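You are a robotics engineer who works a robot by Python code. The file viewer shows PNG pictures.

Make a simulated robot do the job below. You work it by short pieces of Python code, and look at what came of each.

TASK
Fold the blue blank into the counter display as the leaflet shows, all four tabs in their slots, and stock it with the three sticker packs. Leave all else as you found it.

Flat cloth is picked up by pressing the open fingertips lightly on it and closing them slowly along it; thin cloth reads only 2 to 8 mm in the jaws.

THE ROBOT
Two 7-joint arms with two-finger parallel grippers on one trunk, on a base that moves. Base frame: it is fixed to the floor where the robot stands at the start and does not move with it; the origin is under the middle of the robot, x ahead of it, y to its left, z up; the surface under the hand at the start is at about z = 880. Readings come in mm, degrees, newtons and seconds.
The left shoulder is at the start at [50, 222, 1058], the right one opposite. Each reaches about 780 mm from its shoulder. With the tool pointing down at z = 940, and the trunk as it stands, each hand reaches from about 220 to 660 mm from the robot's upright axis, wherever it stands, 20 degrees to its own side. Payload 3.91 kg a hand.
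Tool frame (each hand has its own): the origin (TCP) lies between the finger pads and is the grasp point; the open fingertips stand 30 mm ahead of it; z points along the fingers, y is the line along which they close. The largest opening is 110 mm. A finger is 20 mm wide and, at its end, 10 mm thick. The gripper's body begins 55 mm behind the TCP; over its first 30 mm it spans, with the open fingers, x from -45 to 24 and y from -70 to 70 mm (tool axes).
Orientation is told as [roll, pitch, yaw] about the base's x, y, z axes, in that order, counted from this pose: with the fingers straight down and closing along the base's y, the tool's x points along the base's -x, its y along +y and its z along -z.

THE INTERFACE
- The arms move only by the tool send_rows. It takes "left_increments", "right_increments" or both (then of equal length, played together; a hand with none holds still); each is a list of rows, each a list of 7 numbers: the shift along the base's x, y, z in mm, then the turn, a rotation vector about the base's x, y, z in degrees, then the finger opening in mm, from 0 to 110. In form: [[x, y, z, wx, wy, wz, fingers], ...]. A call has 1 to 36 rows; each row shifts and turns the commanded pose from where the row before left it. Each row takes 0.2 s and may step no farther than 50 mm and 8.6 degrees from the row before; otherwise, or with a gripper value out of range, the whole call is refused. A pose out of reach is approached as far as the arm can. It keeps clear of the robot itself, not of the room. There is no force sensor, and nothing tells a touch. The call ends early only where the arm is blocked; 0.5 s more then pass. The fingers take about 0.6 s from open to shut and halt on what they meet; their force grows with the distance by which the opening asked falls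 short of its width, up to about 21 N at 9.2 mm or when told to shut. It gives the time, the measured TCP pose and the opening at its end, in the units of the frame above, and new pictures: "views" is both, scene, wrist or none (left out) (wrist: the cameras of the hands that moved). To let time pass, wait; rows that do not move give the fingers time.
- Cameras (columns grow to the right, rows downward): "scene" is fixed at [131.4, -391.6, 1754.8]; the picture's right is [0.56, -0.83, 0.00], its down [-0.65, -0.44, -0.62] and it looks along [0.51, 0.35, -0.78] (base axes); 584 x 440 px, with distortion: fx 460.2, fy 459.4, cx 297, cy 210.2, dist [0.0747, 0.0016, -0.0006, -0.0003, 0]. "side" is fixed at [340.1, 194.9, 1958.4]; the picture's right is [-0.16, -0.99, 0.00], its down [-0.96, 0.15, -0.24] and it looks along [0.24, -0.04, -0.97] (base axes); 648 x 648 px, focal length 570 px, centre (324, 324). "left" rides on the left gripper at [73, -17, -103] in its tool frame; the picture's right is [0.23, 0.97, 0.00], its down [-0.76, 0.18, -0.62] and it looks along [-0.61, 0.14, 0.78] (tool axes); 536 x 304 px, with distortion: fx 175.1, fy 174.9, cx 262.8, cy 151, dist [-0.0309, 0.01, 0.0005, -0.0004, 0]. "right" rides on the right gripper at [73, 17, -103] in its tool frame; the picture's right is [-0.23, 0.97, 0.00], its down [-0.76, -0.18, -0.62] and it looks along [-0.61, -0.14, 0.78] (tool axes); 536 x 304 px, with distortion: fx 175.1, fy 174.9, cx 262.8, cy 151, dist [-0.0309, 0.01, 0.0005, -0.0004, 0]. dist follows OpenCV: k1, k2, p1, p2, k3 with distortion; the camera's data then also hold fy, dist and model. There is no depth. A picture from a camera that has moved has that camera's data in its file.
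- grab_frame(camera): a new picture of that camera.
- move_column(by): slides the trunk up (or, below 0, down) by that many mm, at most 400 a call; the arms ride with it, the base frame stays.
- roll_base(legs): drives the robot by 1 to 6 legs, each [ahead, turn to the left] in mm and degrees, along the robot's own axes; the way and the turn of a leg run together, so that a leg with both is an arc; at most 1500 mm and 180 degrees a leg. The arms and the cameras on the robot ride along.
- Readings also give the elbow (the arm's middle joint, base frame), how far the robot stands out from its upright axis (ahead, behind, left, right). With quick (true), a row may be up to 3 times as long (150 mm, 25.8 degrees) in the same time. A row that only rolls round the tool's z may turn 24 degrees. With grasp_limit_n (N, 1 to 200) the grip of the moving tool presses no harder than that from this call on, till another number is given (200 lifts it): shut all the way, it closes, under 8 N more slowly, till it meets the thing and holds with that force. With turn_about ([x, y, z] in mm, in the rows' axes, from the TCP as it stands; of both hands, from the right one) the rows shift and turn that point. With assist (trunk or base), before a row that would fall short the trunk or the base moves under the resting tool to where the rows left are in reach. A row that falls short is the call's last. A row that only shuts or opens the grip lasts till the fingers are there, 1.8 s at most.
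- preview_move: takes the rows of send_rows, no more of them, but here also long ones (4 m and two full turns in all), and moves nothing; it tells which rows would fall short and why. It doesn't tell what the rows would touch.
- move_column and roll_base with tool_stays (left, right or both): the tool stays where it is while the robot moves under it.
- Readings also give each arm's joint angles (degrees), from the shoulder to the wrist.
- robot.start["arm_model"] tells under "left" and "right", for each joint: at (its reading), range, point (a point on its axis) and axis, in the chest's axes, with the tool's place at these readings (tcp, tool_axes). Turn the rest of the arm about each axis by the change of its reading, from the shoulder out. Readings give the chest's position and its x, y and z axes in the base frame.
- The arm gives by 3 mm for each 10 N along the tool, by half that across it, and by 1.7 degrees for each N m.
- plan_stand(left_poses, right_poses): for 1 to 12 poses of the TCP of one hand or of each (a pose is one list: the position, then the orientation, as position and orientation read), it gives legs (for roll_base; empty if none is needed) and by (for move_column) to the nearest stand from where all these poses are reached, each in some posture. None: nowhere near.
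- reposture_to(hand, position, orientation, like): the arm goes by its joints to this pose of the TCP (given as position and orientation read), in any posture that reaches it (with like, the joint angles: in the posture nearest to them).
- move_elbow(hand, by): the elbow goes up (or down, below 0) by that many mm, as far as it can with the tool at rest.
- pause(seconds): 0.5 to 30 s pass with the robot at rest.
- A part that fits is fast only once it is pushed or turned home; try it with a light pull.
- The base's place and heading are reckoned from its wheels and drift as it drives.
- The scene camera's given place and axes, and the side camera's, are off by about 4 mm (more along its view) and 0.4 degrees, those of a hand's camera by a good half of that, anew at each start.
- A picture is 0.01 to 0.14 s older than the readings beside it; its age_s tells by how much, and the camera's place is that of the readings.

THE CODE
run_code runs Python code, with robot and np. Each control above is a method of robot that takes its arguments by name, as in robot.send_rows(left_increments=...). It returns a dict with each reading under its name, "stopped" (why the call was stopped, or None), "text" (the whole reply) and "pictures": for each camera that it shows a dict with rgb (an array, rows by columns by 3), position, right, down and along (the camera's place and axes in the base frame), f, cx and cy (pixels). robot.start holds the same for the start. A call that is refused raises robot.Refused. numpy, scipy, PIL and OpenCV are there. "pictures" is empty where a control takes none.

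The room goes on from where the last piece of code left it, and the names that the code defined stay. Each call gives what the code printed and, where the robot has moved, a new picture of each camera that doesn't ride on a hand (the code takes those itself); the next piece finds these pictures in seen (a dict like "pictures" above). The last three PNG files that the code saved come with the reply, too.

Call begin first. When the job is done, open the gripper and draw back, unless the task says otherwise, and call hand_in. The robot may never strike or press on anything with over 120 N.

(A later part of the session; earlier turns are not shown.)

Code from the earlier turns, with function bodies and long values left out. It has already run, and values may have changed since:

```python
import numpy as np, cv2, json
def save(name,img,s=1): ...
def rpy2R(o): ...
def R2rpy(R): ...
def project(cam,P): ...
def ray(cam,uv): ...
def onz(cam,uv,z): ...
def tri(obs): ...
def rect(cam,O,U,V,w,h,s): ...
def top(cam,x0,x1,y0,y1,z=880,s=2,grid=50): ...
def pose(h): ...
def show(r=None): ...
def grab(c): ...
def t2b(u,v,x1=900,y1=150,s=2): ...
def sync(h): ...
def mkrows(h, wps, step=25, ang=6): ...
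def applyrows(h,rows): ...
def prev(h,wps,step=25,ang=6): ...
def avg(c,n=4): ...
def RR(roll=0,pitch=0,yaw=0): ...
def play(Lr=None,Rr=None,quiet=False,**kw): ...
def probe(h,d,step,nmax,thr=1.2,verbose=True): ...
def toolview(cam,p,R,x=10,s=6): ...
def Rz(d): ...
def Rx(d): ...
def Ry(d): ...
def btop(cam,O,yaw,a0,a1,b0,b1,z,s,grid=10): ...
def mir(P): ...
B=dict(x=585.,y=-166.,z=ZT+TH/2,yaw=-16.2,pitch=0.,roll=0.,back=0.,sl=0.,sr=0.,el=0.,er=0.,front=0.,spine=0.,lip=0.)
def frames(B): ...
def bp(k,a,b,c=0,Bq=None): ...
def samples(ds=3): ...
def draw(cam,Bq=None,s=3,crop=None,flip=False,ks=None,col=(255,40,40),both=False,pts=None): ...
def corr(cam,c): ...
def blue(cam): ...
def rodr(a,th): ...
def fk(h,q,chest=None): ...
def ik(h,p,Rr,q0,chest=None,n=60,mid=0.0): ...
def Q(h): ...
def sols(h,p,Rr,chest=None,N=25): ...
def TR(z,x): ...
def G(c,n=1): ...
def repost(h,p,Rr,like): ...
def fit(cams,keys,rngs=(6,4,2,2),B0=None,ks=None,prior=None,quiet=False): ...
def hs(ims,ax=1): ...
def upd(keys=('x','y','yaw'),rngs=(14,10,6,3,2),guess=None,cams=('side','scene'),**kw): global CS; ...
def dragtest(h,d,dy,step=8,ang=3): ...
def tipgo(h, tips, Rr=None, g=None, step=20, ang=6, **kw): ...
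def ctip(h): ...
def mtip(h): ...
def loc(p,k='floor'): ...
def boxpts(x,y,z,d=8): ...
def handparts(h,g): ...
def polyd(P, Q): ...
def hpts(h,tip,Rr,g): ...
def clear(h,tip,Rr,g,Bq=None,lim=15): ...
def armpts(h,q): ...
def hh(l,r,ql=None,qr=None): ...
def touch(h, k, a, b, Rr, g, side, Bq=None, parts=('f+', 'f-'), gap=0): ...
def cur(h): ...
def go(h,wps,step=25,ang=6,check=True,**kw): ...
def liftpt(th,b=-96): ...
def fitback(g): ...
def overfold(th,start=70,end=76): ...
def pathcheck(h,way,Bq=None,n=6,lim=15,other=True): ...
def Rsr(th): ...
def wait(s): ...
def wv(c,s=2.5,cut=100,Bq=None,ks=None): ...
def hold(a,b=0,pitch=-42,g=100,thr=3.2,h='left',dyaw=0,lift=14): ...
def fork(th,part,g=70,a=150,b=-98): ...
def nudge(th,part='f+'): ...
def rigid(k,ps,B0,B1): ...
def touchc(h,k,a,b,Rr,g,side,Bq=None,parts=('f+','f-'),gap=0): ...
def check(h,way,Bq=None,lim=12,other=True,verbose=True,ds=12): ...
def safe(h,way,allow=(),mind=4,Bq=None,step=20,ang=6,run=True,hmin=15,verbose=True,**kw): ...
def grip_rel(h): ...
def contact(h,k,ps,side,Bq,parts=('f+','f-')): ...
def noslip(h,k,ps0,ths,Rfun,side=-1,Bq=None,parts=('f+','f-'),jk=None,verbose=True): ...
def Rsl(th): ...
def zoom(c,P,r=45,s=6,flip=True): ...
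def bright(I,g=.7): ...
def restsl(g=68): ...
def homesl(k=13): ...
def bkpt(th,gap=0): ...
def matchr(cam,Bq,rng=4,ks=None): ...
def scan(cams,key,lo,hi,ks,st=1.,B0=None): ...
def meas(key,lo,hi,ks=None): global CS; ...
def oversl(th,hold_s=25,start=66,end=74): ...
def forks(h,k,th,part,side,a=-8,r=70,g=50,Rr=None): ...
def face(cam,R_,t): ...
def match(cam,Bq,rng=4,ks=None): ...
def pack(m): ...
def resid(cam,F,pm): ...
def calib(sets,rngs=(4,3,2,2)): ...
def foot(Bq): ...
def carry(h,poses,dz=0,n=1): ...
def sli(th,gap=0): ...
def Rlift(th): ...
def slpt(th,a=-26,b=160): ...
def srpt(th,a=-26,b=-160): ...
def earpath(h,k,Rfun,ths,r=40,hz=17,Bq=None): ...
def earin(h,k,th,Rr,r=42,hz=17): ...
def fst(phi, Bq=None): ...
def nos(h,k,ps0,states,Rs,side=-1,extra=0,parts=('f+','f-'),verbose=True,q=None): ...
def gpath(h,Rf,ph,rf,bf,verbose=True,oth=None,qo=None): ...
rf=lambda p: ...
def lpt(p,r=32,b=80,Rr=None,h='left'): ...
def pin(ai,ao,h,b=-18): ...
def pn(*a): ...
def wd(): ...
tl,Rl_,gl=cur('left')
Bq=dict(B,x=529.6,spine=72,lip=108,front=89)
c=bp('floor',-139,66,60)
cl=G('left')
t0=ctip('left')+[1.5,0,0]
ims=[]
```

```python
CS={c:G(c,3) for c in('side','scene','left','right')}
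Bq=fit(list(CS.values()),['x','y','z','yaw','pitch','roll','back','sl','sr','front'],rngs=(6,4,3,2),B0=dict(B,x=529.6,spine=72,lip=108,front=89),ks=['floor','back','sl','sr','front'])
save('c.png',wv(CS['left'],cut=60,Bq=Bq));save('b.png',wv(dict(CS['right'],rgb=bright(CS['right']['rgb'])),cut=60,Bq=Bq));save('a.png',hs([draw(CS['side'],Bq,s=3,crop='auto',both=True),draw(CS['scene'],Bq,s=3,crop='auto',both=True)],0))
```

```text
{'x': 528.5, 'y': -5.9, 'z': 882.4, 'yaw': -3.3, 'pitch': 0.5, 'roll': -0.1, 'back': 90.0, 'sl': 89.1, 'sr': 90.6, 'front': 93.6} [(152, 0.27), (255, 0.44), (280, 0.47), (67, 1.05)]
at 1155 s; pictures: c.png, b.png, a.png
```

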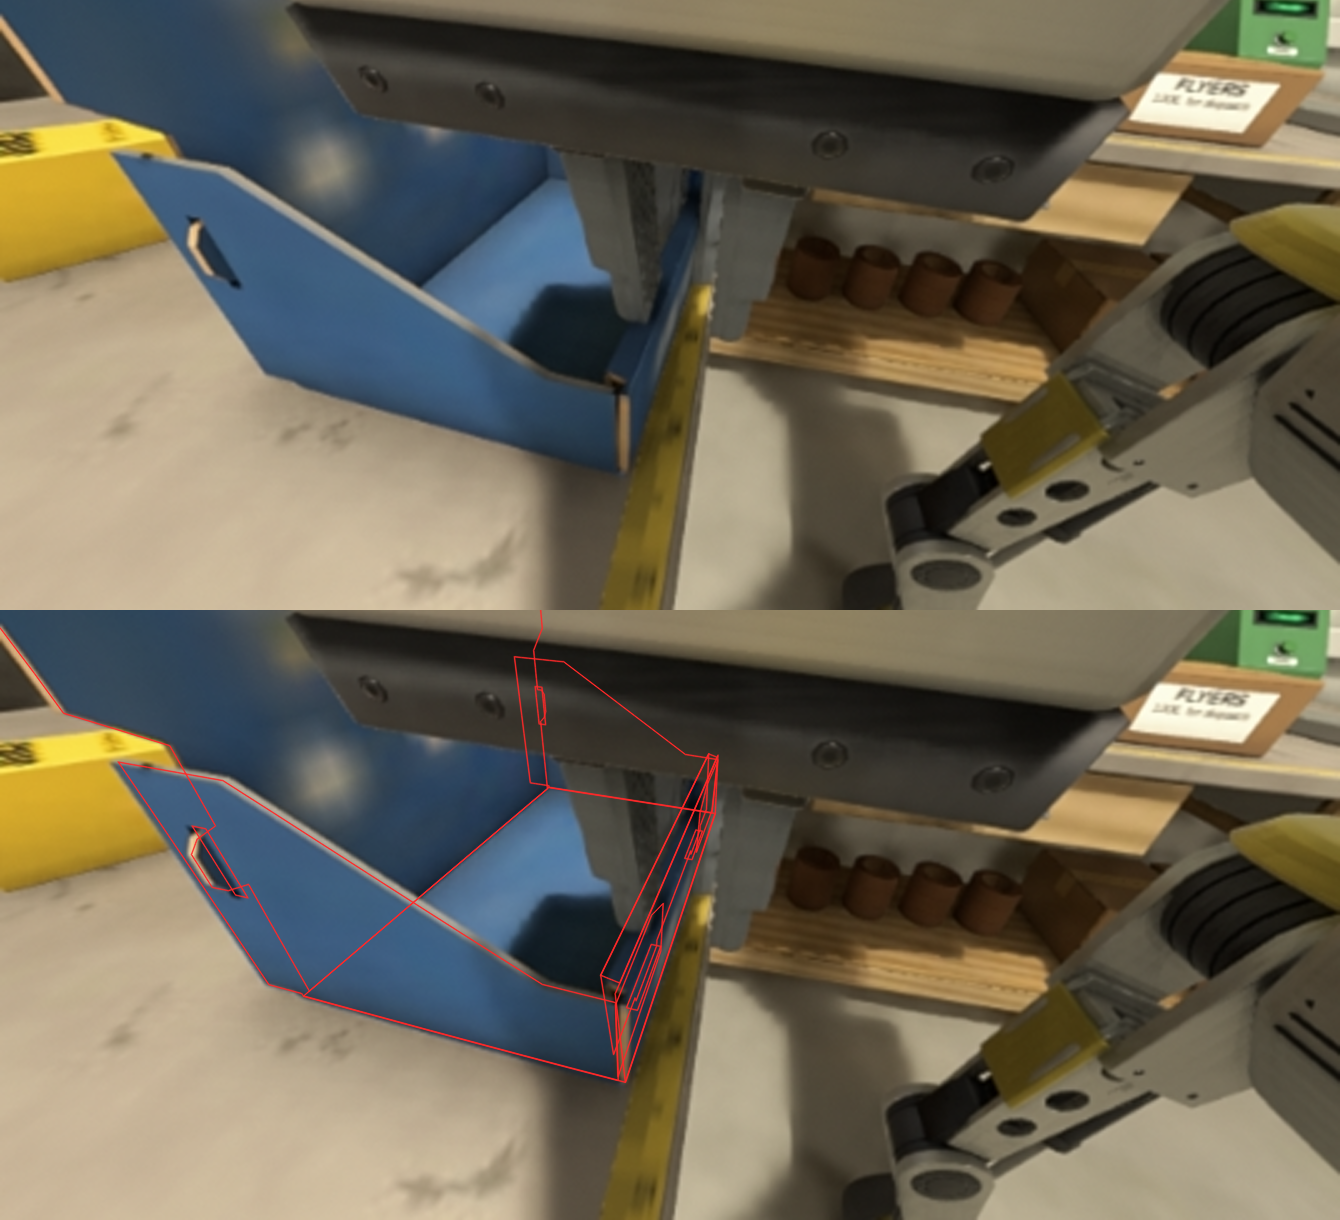

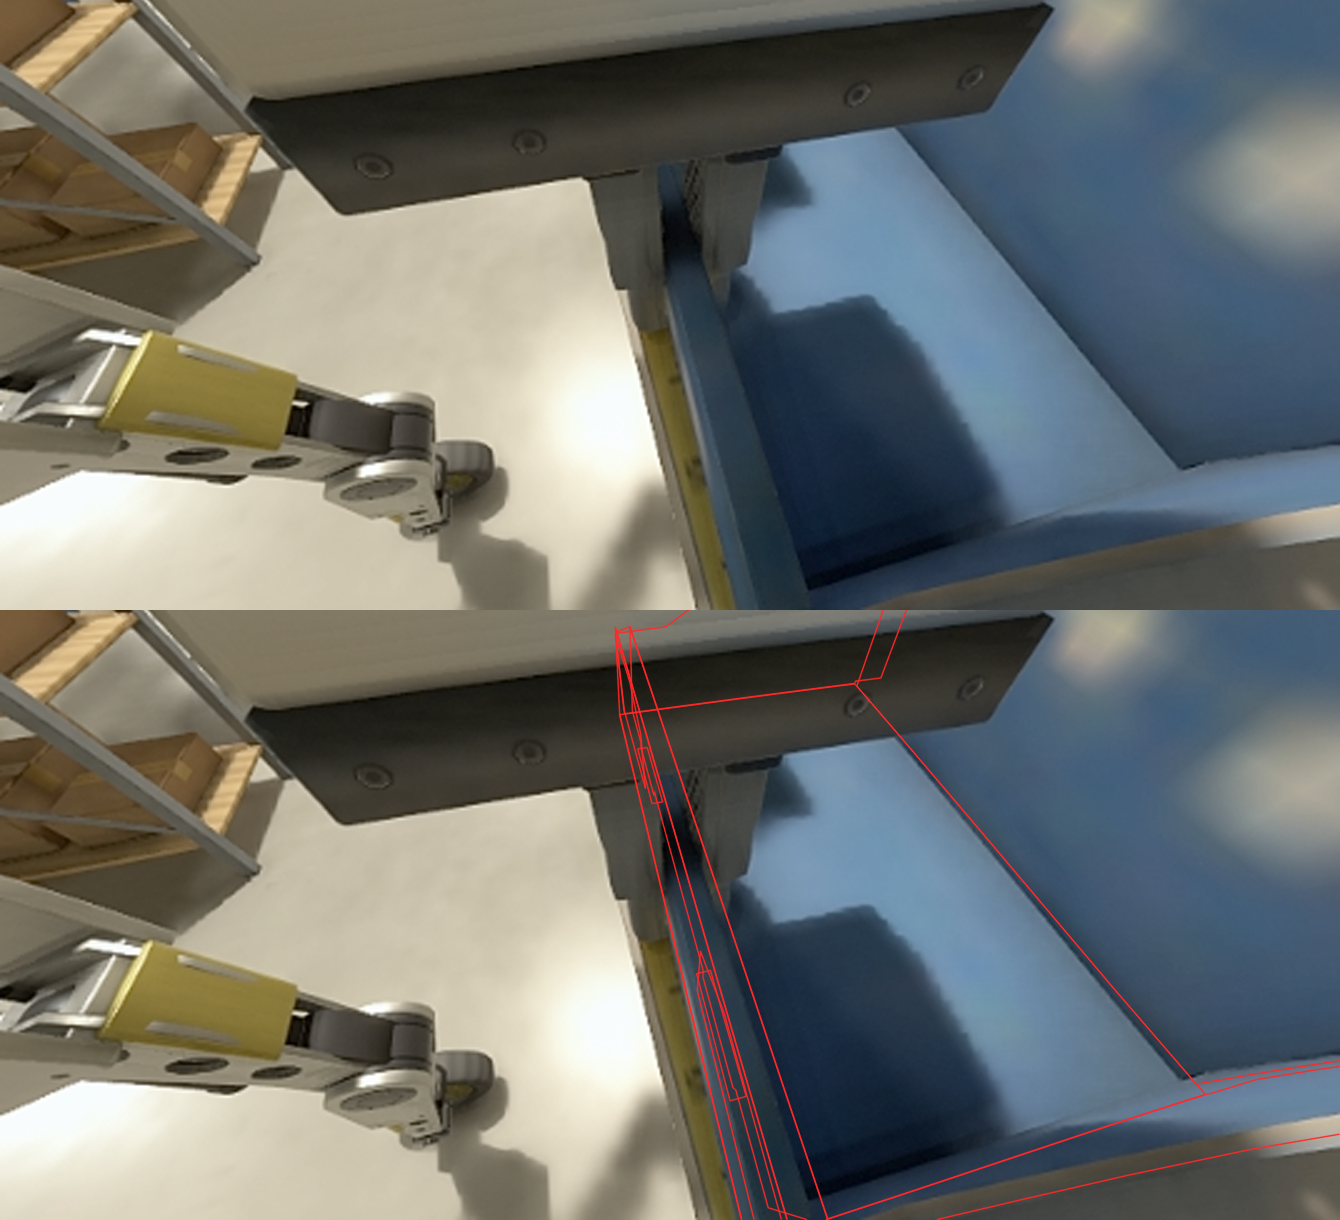

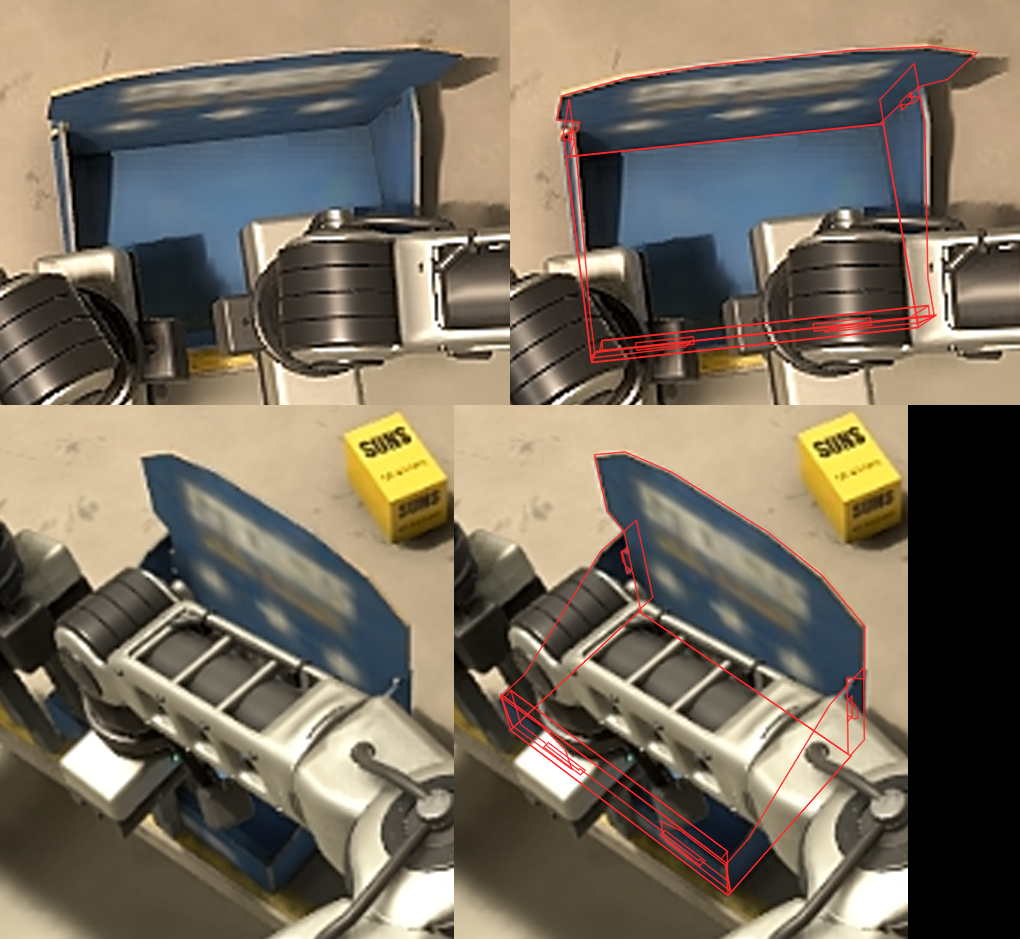

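```python
def rep(s):print(s,np.round(loc(mtip('left')),1),np.round(mtip('left')-ctip('left'),1),wd(),np.round(loc(mtip('right')),1))
def snap():return bright(zoom(G('left',2),bp('floor',-125,90,42),r=20,s=12))
tr2,Rrr,_=cur('right')
ims=[snap()]
tipgo('right',[(tr2,Rrr,0)],quiet=True);wait(1.5);rep('shut');ims.append(snap())
tipgo('left',[(t0-[0,0,21],Rl_,20)],quiet=True);wait(.5);rep('press')
tipgo('right',[(tr2,Rrr,9.5)],quiet=True);wait(1.5);rep('9.5');ims.append(snap())
tipgo('right',[(tr2,Rrr,13)],quiet=True);wait(1.5);rep('13');ims.append(snap())
save('a.png',hs([hs(ims[:2]),hs(ims[2:])],0))
save('b.png',bright(zoom(G('right',2),bp('floor',-125,-30,25),r=45,s=8)))
```

```text
shut [-139.    65.3   47.3] [-1.6 -0.6  5.8] (19.9, 9.0) [-126.8  -16.     1.3]
press [-138.9   65.4   47.1] [-1.4 -0.7  8.1] (19.8, 8.8) [-126.9  -15.6    1. ]
9.5 [-138.1   65.3   47.5] [-0.6 -0.7  8.5] (20.3, 10.1) [-126.8  -15.4    1. ]
13 [-138.    65.3   47.5] [-0.6 -0.8  8.5] (20.3, 13.1) [-127.5  -16.     1.3]
at 1163 s; pictures: scene, side, a.png, b.png
```

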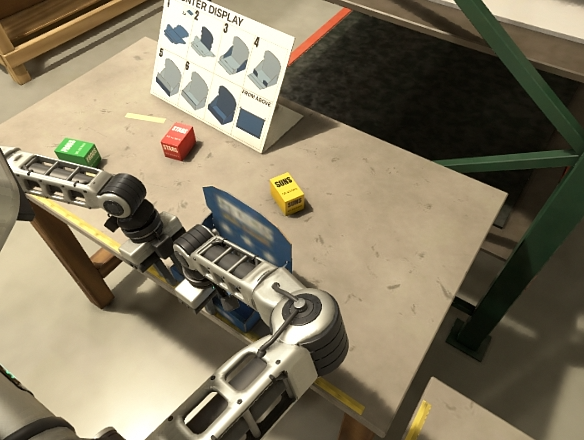

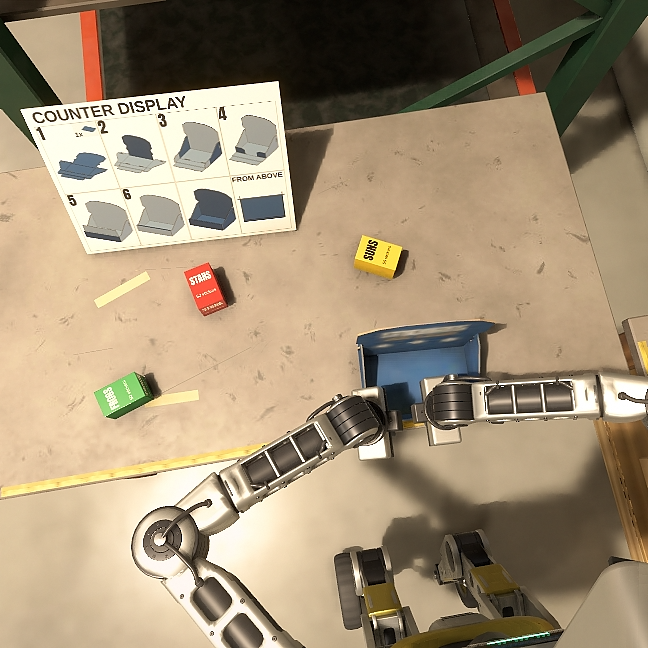

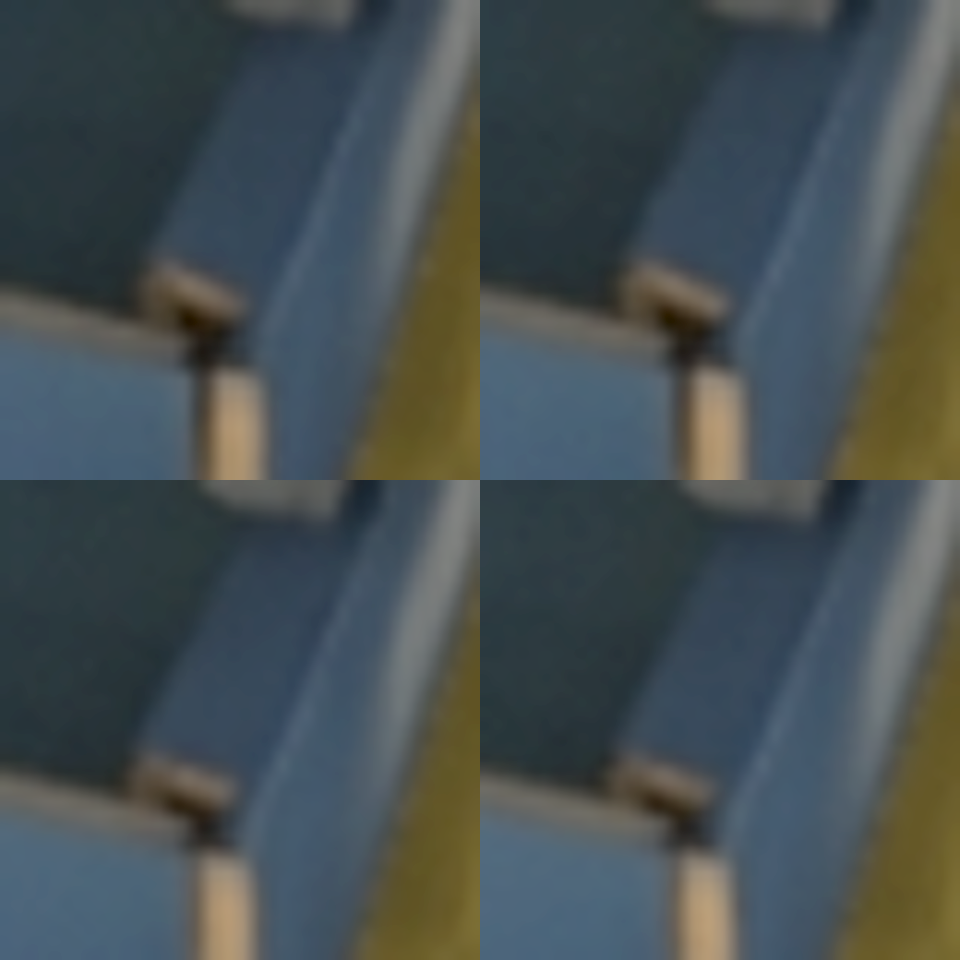

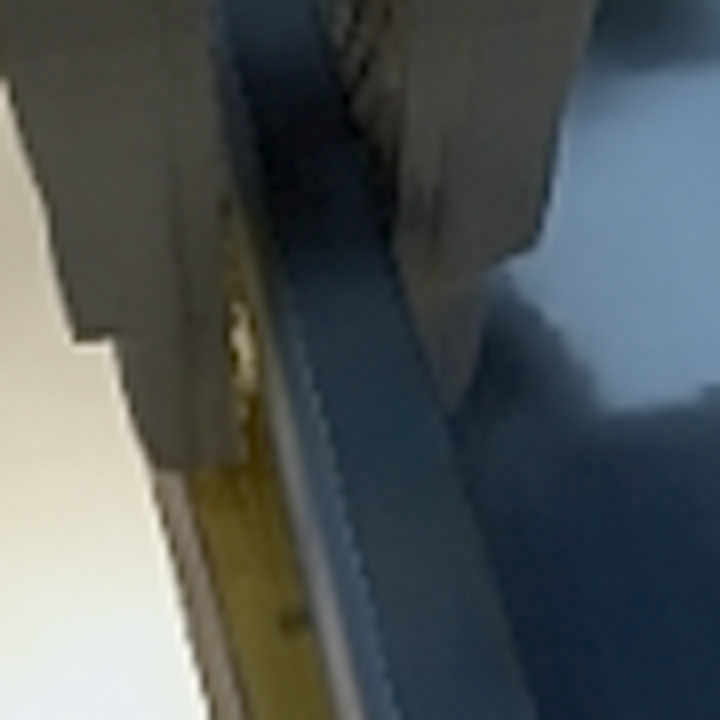

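```python
tipgo('right',[(tr2+[0,0,1.5],Rrr,22)],quiet=True);wait(1);rep('22')
ims=[snap()]
wait(28);rep('held');ims.append(snap())
tipgo('left',[(t0-[0,0,15],Rl_,20),(t0-[0,0,10],Rl_,20),(t0-[0,0,7],Rl_,20)],step=3,quiet=True);wait(1);rep('up');ims.append(snap())
wait(8);ims.append(snap())
save('a.png',hs([hs(ims[:2]),hs(ims[2:])],0))
save('b.png',bright(zoom(G('right',2),bp('floor',-125,-30,25),r=45,s=8)))
```

```text
22 [-137.9   65.2   47.5] [-0.5 -0.9  8.5] (20.3, 21.8) [-125.6  -14.5    2.4]
held [-137.6   64.9   47.4] [-0.1 -1.2  8.4] (20.3, 21.8) [-125.5  -14.5    2.2]
up [-139.1   66.1   54.5] [-1.6  0.1  1.5] (20.4, 21.8) [-126.9  -16.1    2.2]
at 1203 s; pictures: scene, side, a.png, b.png
```

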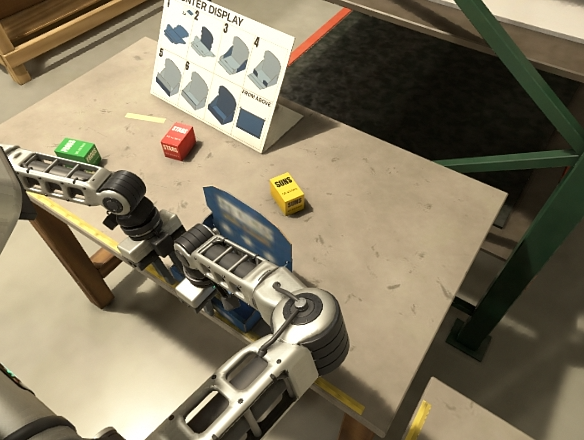

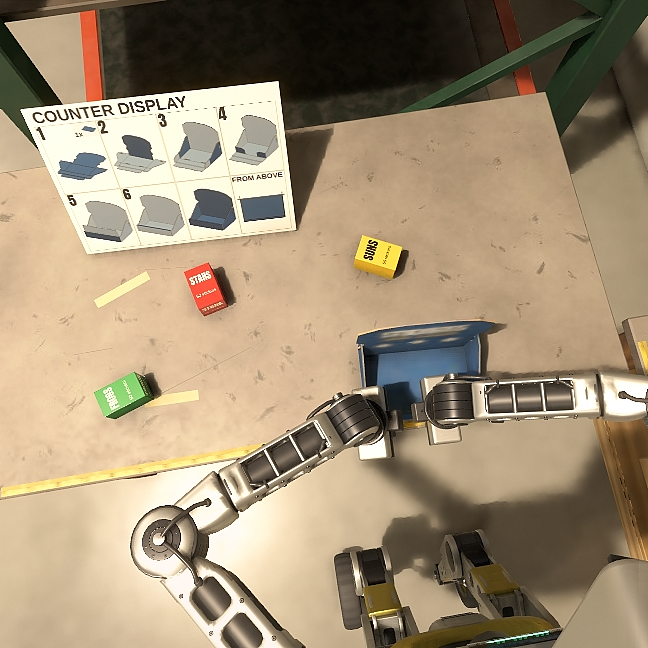

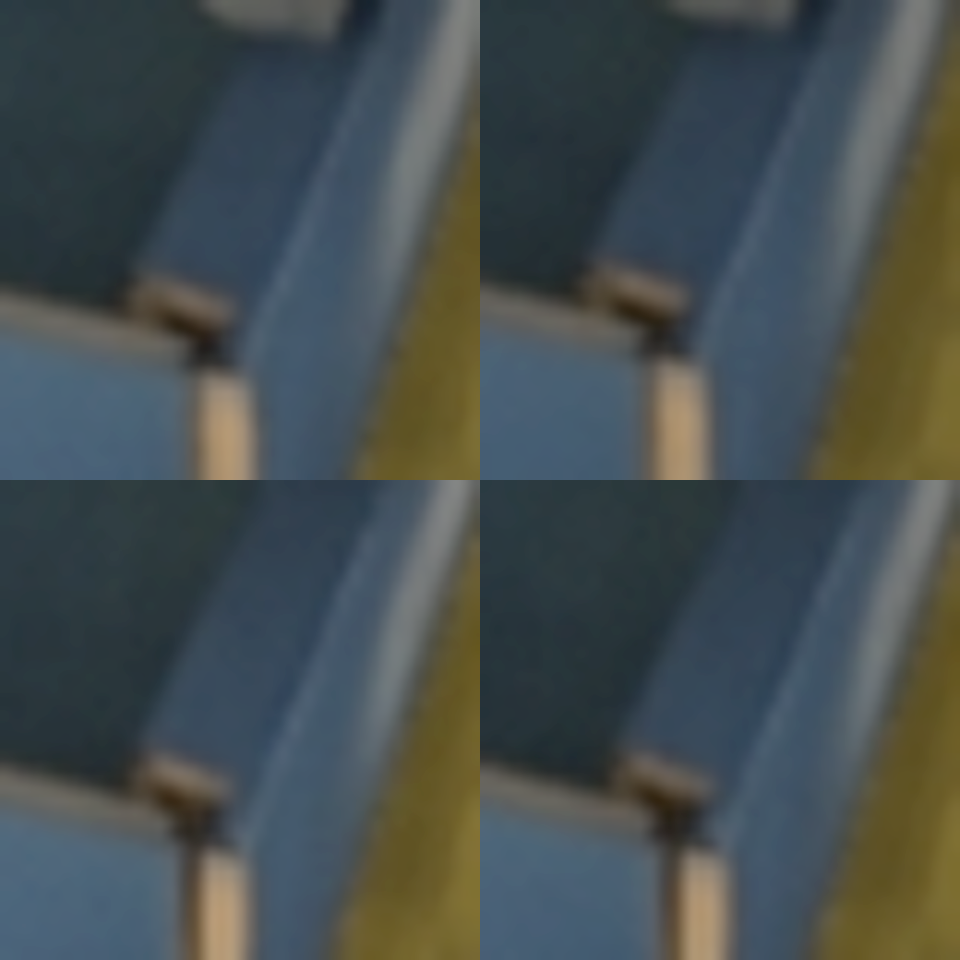

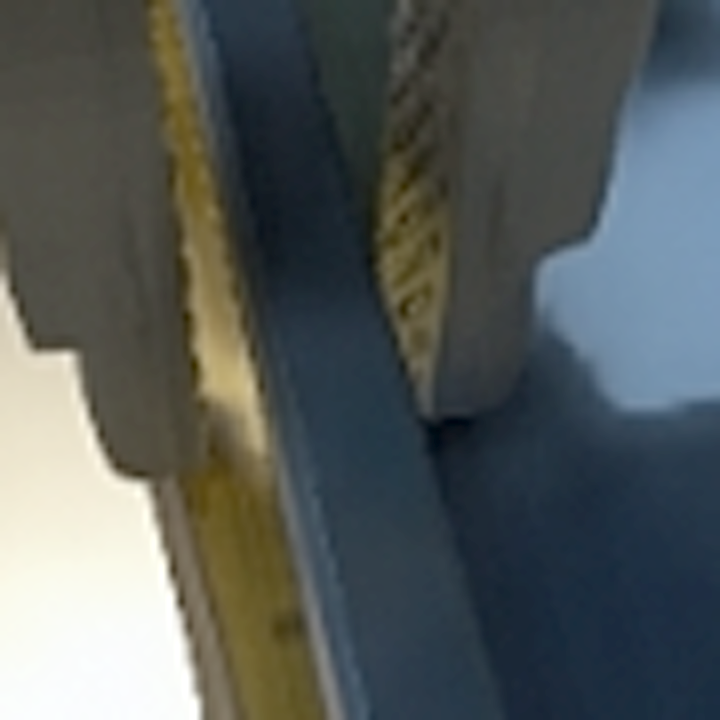

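```python
B.update(x=529.6,y=-4.3,yaw=-3.3,back=90,sl=90.5,sr=90.5,front=89,spine=88,lip=92,el=90,er=90)
t,Rr,g=cur('left')
safe('left',[(t+[0,15,25],Rr,20),(t+[-5,70,40],Rr,20)],allow=('spine','lip','front'),hmin=12,quiet=True,verbose=False)
t,Rr,g=cur('right')
safe('right',[(t+[0,0,30],Rr,24),(t+[0,0,75],Rr,30),(np.array([430,-220,1000.]),RR(0,-10,80),30)],allow=('spine','lip','front','floor','table','er'),hmin=12,step=12,quiet=True,verbose=False)
upd(('x','y','yaw','back'),rngs=(5,3,2),ks=['floor','back','sl','sr','front'])
print(meas('sl',84,96),meas('sr',84,96))
save('a.png',hs([draw(CS['side'],s=4,crop='auto',both=True),draw(CS['scene'],s=4,crop='auto',both=True)],0))
for yaw,pit,a,b,h in ((-180,-12,-158,35,12),(-165,-15,-160,20,12),(-150,-20,-165,10,15),(-140,-25,-165,0,20)):
    Ri=RR(0,pit,yaw+B['yaw']);tp=bp('floor',a,b,h);q,e,m=ik('left',tp-Ri[:,2]*30,Ri,Q('left')+np.array([0,0,0,0,0,0,-50.]),mid=.1,n=100)
    print(yaw,clear('left',tp,Ri,40,lim=25),round(e,1),round(m),np.round(q),'cam',np.round(loc(tp+Ri@np.array([73,-17,-133]))))
```

```text
{'x': 529.0, 'y': -6.6, 'yaw': -3.9, 'back': 89.7} [(249, 0.29), (424, 0.37)]
sl 89.6 n 34
sr 89.8 n 86
89.63742324809392 89.8032030627666
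-180 {'f+:floor': 20.3, 'f+:front': 9.2, 'f+:spine': 9.7, 'f+:lip': 14.8, 'f+:table': 10.7, 'f-:floor': 20.3, 'f-:el': 13.0, 'f-:front': 9.2, 'f-:spine': 9.7, 'f-:lip': 14.8, 'f-:table': 10.7, 'cam:back': 23.2} 0.0 32 [  80.   20.  -98.   94.   91.  -83. -110.] cam [-59.  52. 127.]
-165 {'f+:floor': 15.4, 'f+:front': 1.6, 'f+:spine': 2.1, 'f+:lip': 6.9, 'f+:table': 10.2, 'f-:el': 21.1, 'f-:front': 14.7, 'f-:spine': 15.4, 'f-:lip': 20.4, 'f-:table': 11.1, 'cam:back': 22.7, 'cam:sl': 23.3} 0.0 33 [ 78.  19. -96.  92.  93. -82. -97.] cam [-63.  64. 122.]
-150 {'f+:floor': 15.9, 'f+:front': 0.0, 'f+:spine': 0.0, 'f+:lip': 4.0, 'f+:table': 12.3, 'f-:front': 23.7, 'f-:spine': 24.3, 'f-:table': 20.4, 'cam:sl': 20.7} 0.0 35 [ 75.  21. -93.  91.  96. -80. -85.] cam [-75.  82. 115.]
-140 {'f+:floor': 17.2, 'f+:front': 0.0, 'f+:spine': 0.0, 'f+:lip': 0.7, 'f+:table': 16.5, 'cam:sl': 15.7} 0.0 37 [ 72.  23. -90.  91.  98. -78. -79.] cam [-82.  92. 110.]
at 1210 s; pictures: scene, side, a.png
```

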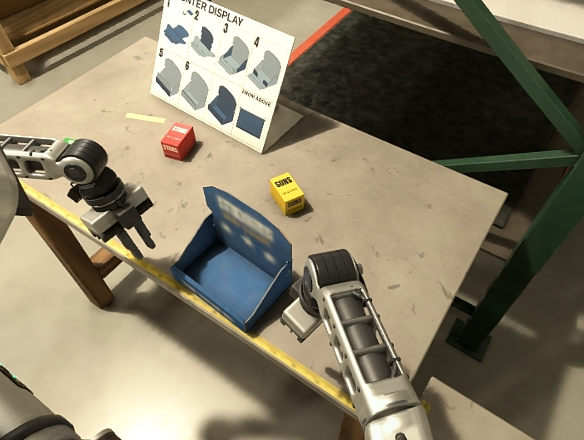

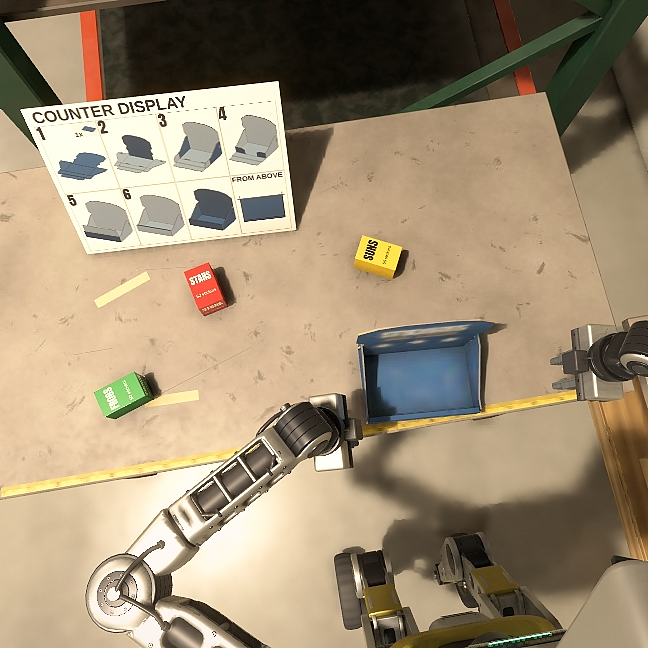

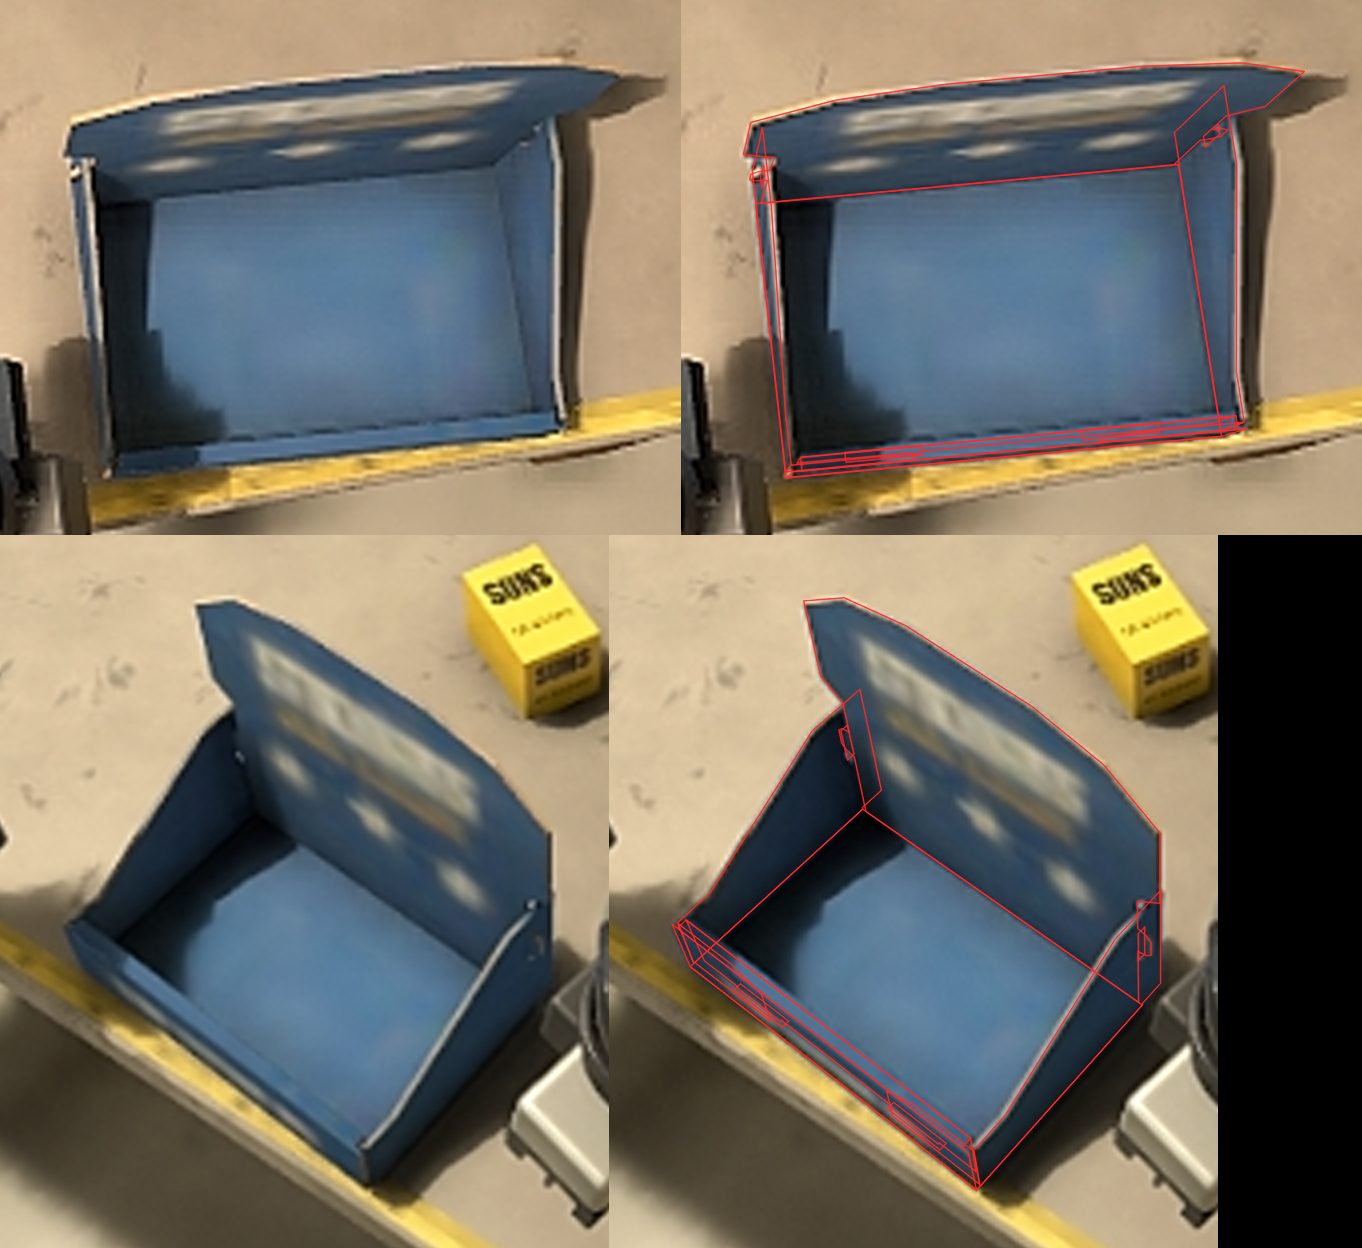

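```python
Ri=RR(0,-12,-180+B['yaw'])
way=[(bp('floor',-160,150,110),RR(0,-10,-110),10),(bp('floor',-170,110,120),RR(0,-6,-150),10),(bp('floor',-172,20,110),RR(0,-8,-183),10),(bp('floor',-165,-5,50),Ri,10),(bp('floor',-160,-5,14),Ri,10)]
safe('left',way,mind=7,step=15,quiet=True)
cl=G('left',4)
save('c.png',wv(dict(cl,rgb=bright(cl['rgb'])),cut=100))
save('a.png',hs([bright(zoom(cl,bp('floor',-122,55,3),r=40,s=8,flip=False)),bright(zoom(cl,bp('floor',-122,-55,3),r=40,s=8,flip=False))]))
```

```text
left 0 [380. 154. 992.] {} ik 0.0 mg 28 hh 289 [86, 51, -88, 116, 94, -83, -46]
  left 1 [ 367.  115. 1002.] {} ik 0.0 mg 28 hh 215 [93, 40, -94, 114, 97, -85, -76]
  left 2 [359.  25. 992.] {} ik 0.0 mg 30 hh 133 [95, 20, -98, 103, 101, -84, -101]
  left 3 [364.  -0. 932.] {} ik 0.0 mg 31 hh 116 [87, 13, -100, 93, 98, -82, -105]
  left 4 [369.  -1. 896.] {'f+:front': 11.4, 'f-:front': 11.4} ik 0.0 mg 33 hh 117 [82, 12, -101, 90, 93, -81, -107]
at 1215 s; pictures: scene, side, c.png, a.png
```

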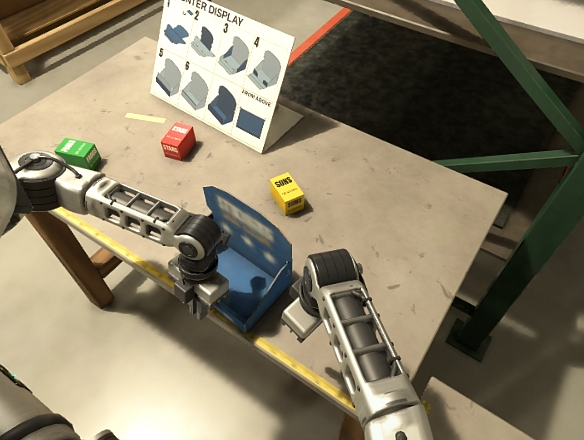

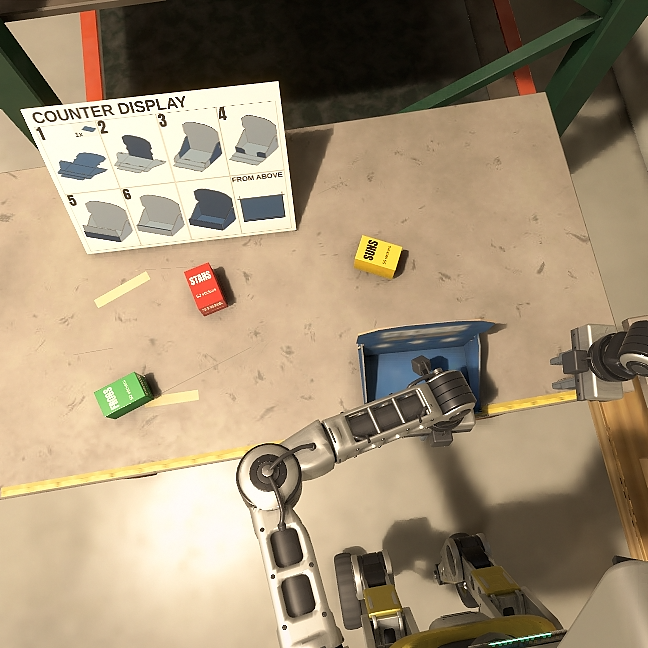

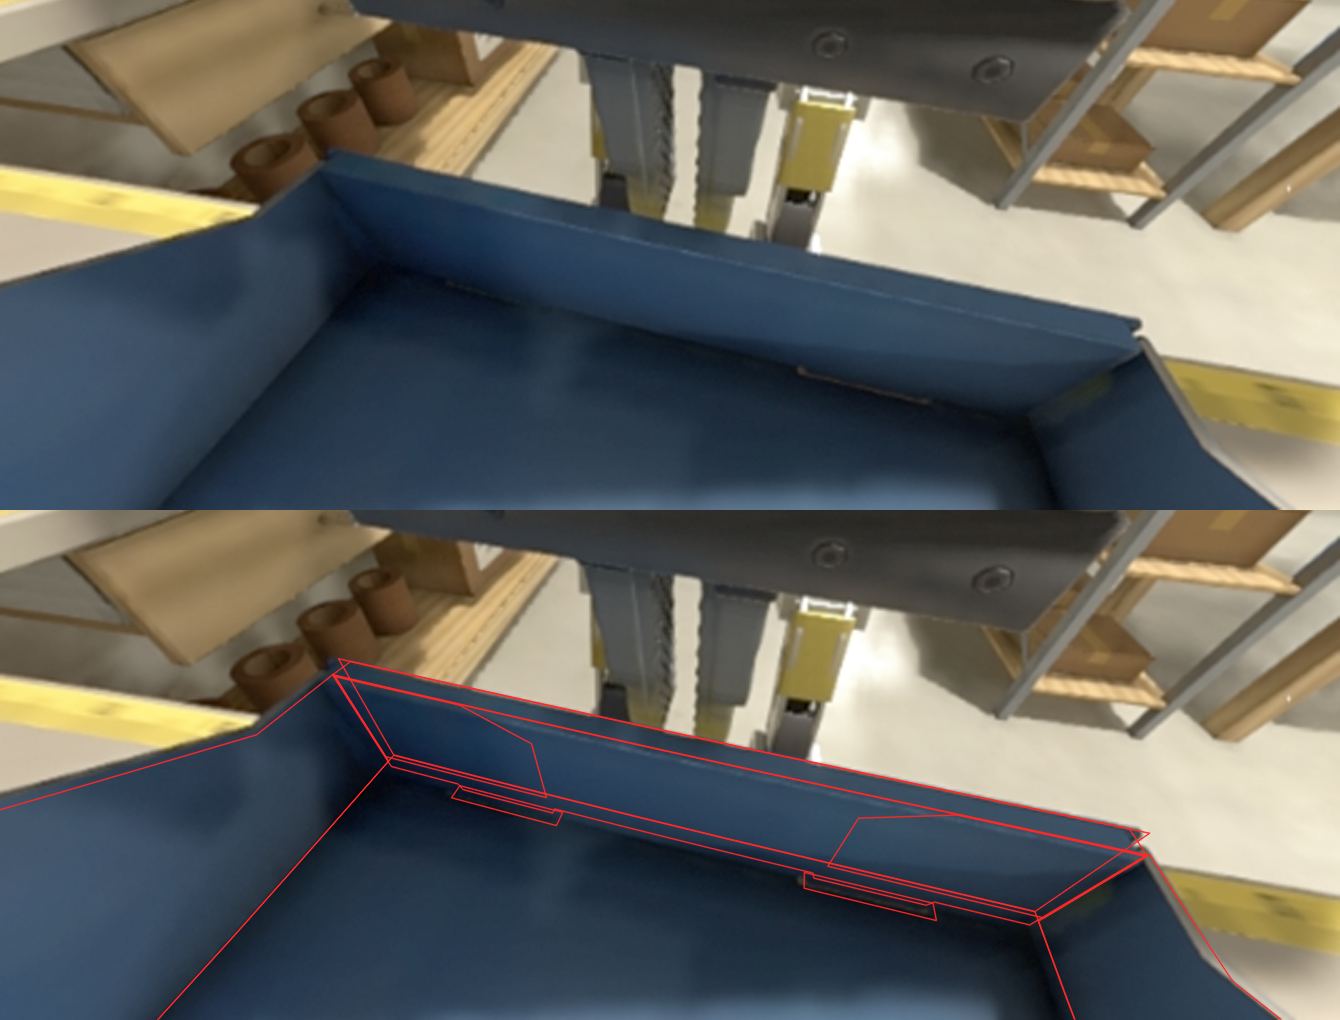

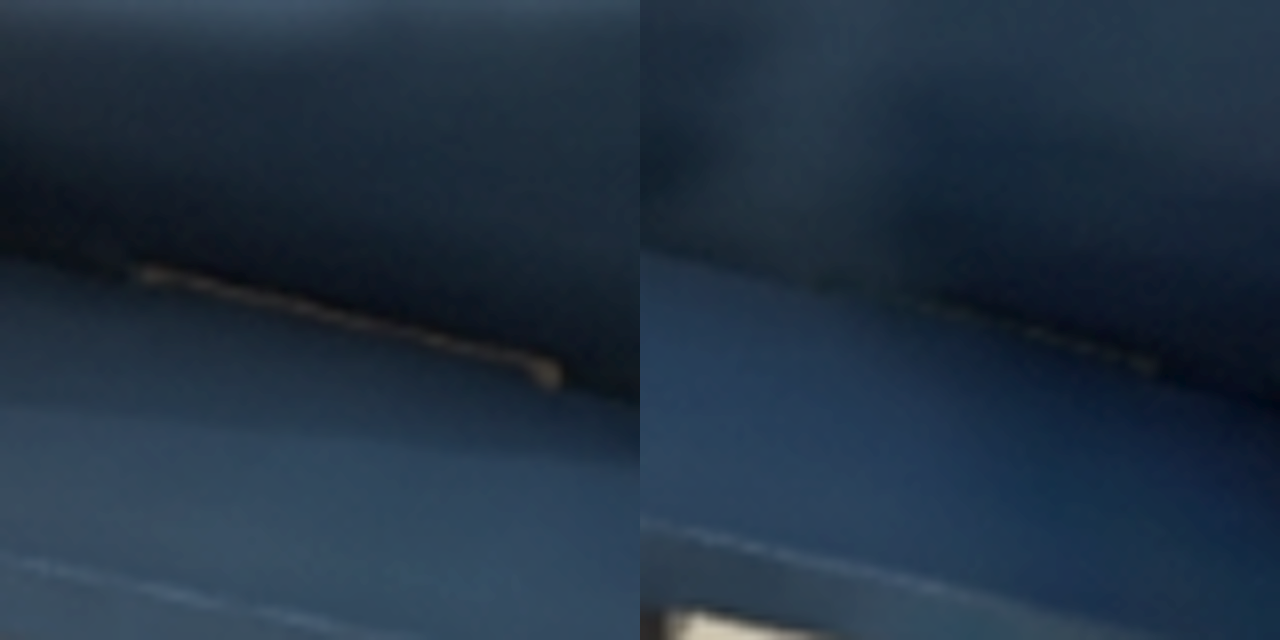

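```python
def insp(pit,a,b,h):
    Ri=RR(0,pit,-180+B['yaw']);return (bp('floor',a,b,h),Ri,10)
for args in ((0,-176,38,-50),(-10,-184,38,-48),(-20,-192,38,-35),(-25,-196,38,-25)):
    p=insp(*args);q,e,m=ik('left',p[0]-p[1][:,2]*30,p[1],Q('left'),mid=.1,n=100);c=loc(p[0]+p[1]@np.array([73,-17,-133]))
    print(args,clear('left',*p,lim=16),round(e,1),round(m),np.round(c),round(np.degrees(np.arctan2(c[0]+122,c[2]))),round(np.hypot(c[0]+122,c[2])))
```

```text
(0, -176, 38, -50) {'f+:table': 15.3, 'f-:table': 13.7} 0.0 37 [-103.   55.   83.] 13 85
(-10, -184, 38, -48) {'f+:table': 14.6, 'f-:table': 13.0, 'body:el': 15.4, 'body:front': 12.1, 'body:spine': 12.9} 0.0 35 [-89.  55.  70.] 25 78
(-20, -192, 38, -35) {'f-:table': 15.6, 'body:sl': 10.8, 'body:el': 10.3, 'body:front': 5.6, 'body:spine': 6.2, 'body:lip': 11.3} 0.0 32 [-78.  55.  65.] 34 79
(-25, -196, 38, -25) {'body:sl': 11.0, 'body:el': 10.0, 'body:front': 6.6, 'body:spine': 6.8, 'body:lip': 10.7} 0.0 29 [-74.  55.  65.] 37 81
at 1215 s; pictures: none, as the robot has not moved
```

```python
safe('right',[(np.array([440,-300,1010.]),RR(0,-10,70),30)],quiet=True,verbose=False)
INS={}
def take(name,args,via=()):
    safe('left',list(via)+[insp(*args)],mind=6,step=12,quiet=True,verbose=False);wait(.5);INS[name]=G('left',6)
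take('L14',(0,-177,38,-45),[insp(-5,-178,20,10)])
take('L37',(-25,-200,38,-22),[insp(-10,-192,38,-35)])
take('R37',(-25,-200,-72,-22),[insp(-22,-204,-10,-18)])
take('R14',(0,-177,-72,-45),[insp(-10,-192,-72,-35)])
def rect(c,b0,s=14,w=28,a0=-130,a1=-113):
    aa,bb=np.meshgrid(np.arange(a0,a1,1/s),np.arange(b0+w,b0-w,-1/s),indexing='ij')
    Rk,tk=frames(B)['floor'];P=tk+np.stack([aa,bb,np.full_like(aa,1.15)],-1).reshape(-1,3)@Rk.T
    uv=project(c,P)[0].astype(np.float32).reshape(*aa.shape,2);im=cv2.remap(c['rgb'].astype(np.float32),uv[...,0],uv[...,1],cv2.INTER_CUBIC)
    return np.clip((np.maximum(im,0)/np.percentile(im,99.5))**.7*235,0,255).astype(np.uint8)
save('a.png',hs([hs([rect(INS['L14'],55),rect(INS['R14'],-55)]),hs([rect(INS['L37'],55),rect(INS['R37'],-55)])],0))
save('c.png',hs([cv2.resize(bright(INS[k]['rgb'])[::-1,::-1][100:],None,fx=2.5,fy=2.5,interpolation=cv2.INTER_CUBIC) for k in('L37','R37')],0))
```

```text
at 1226 s; pictures: scene, side, a.png, c.png
```

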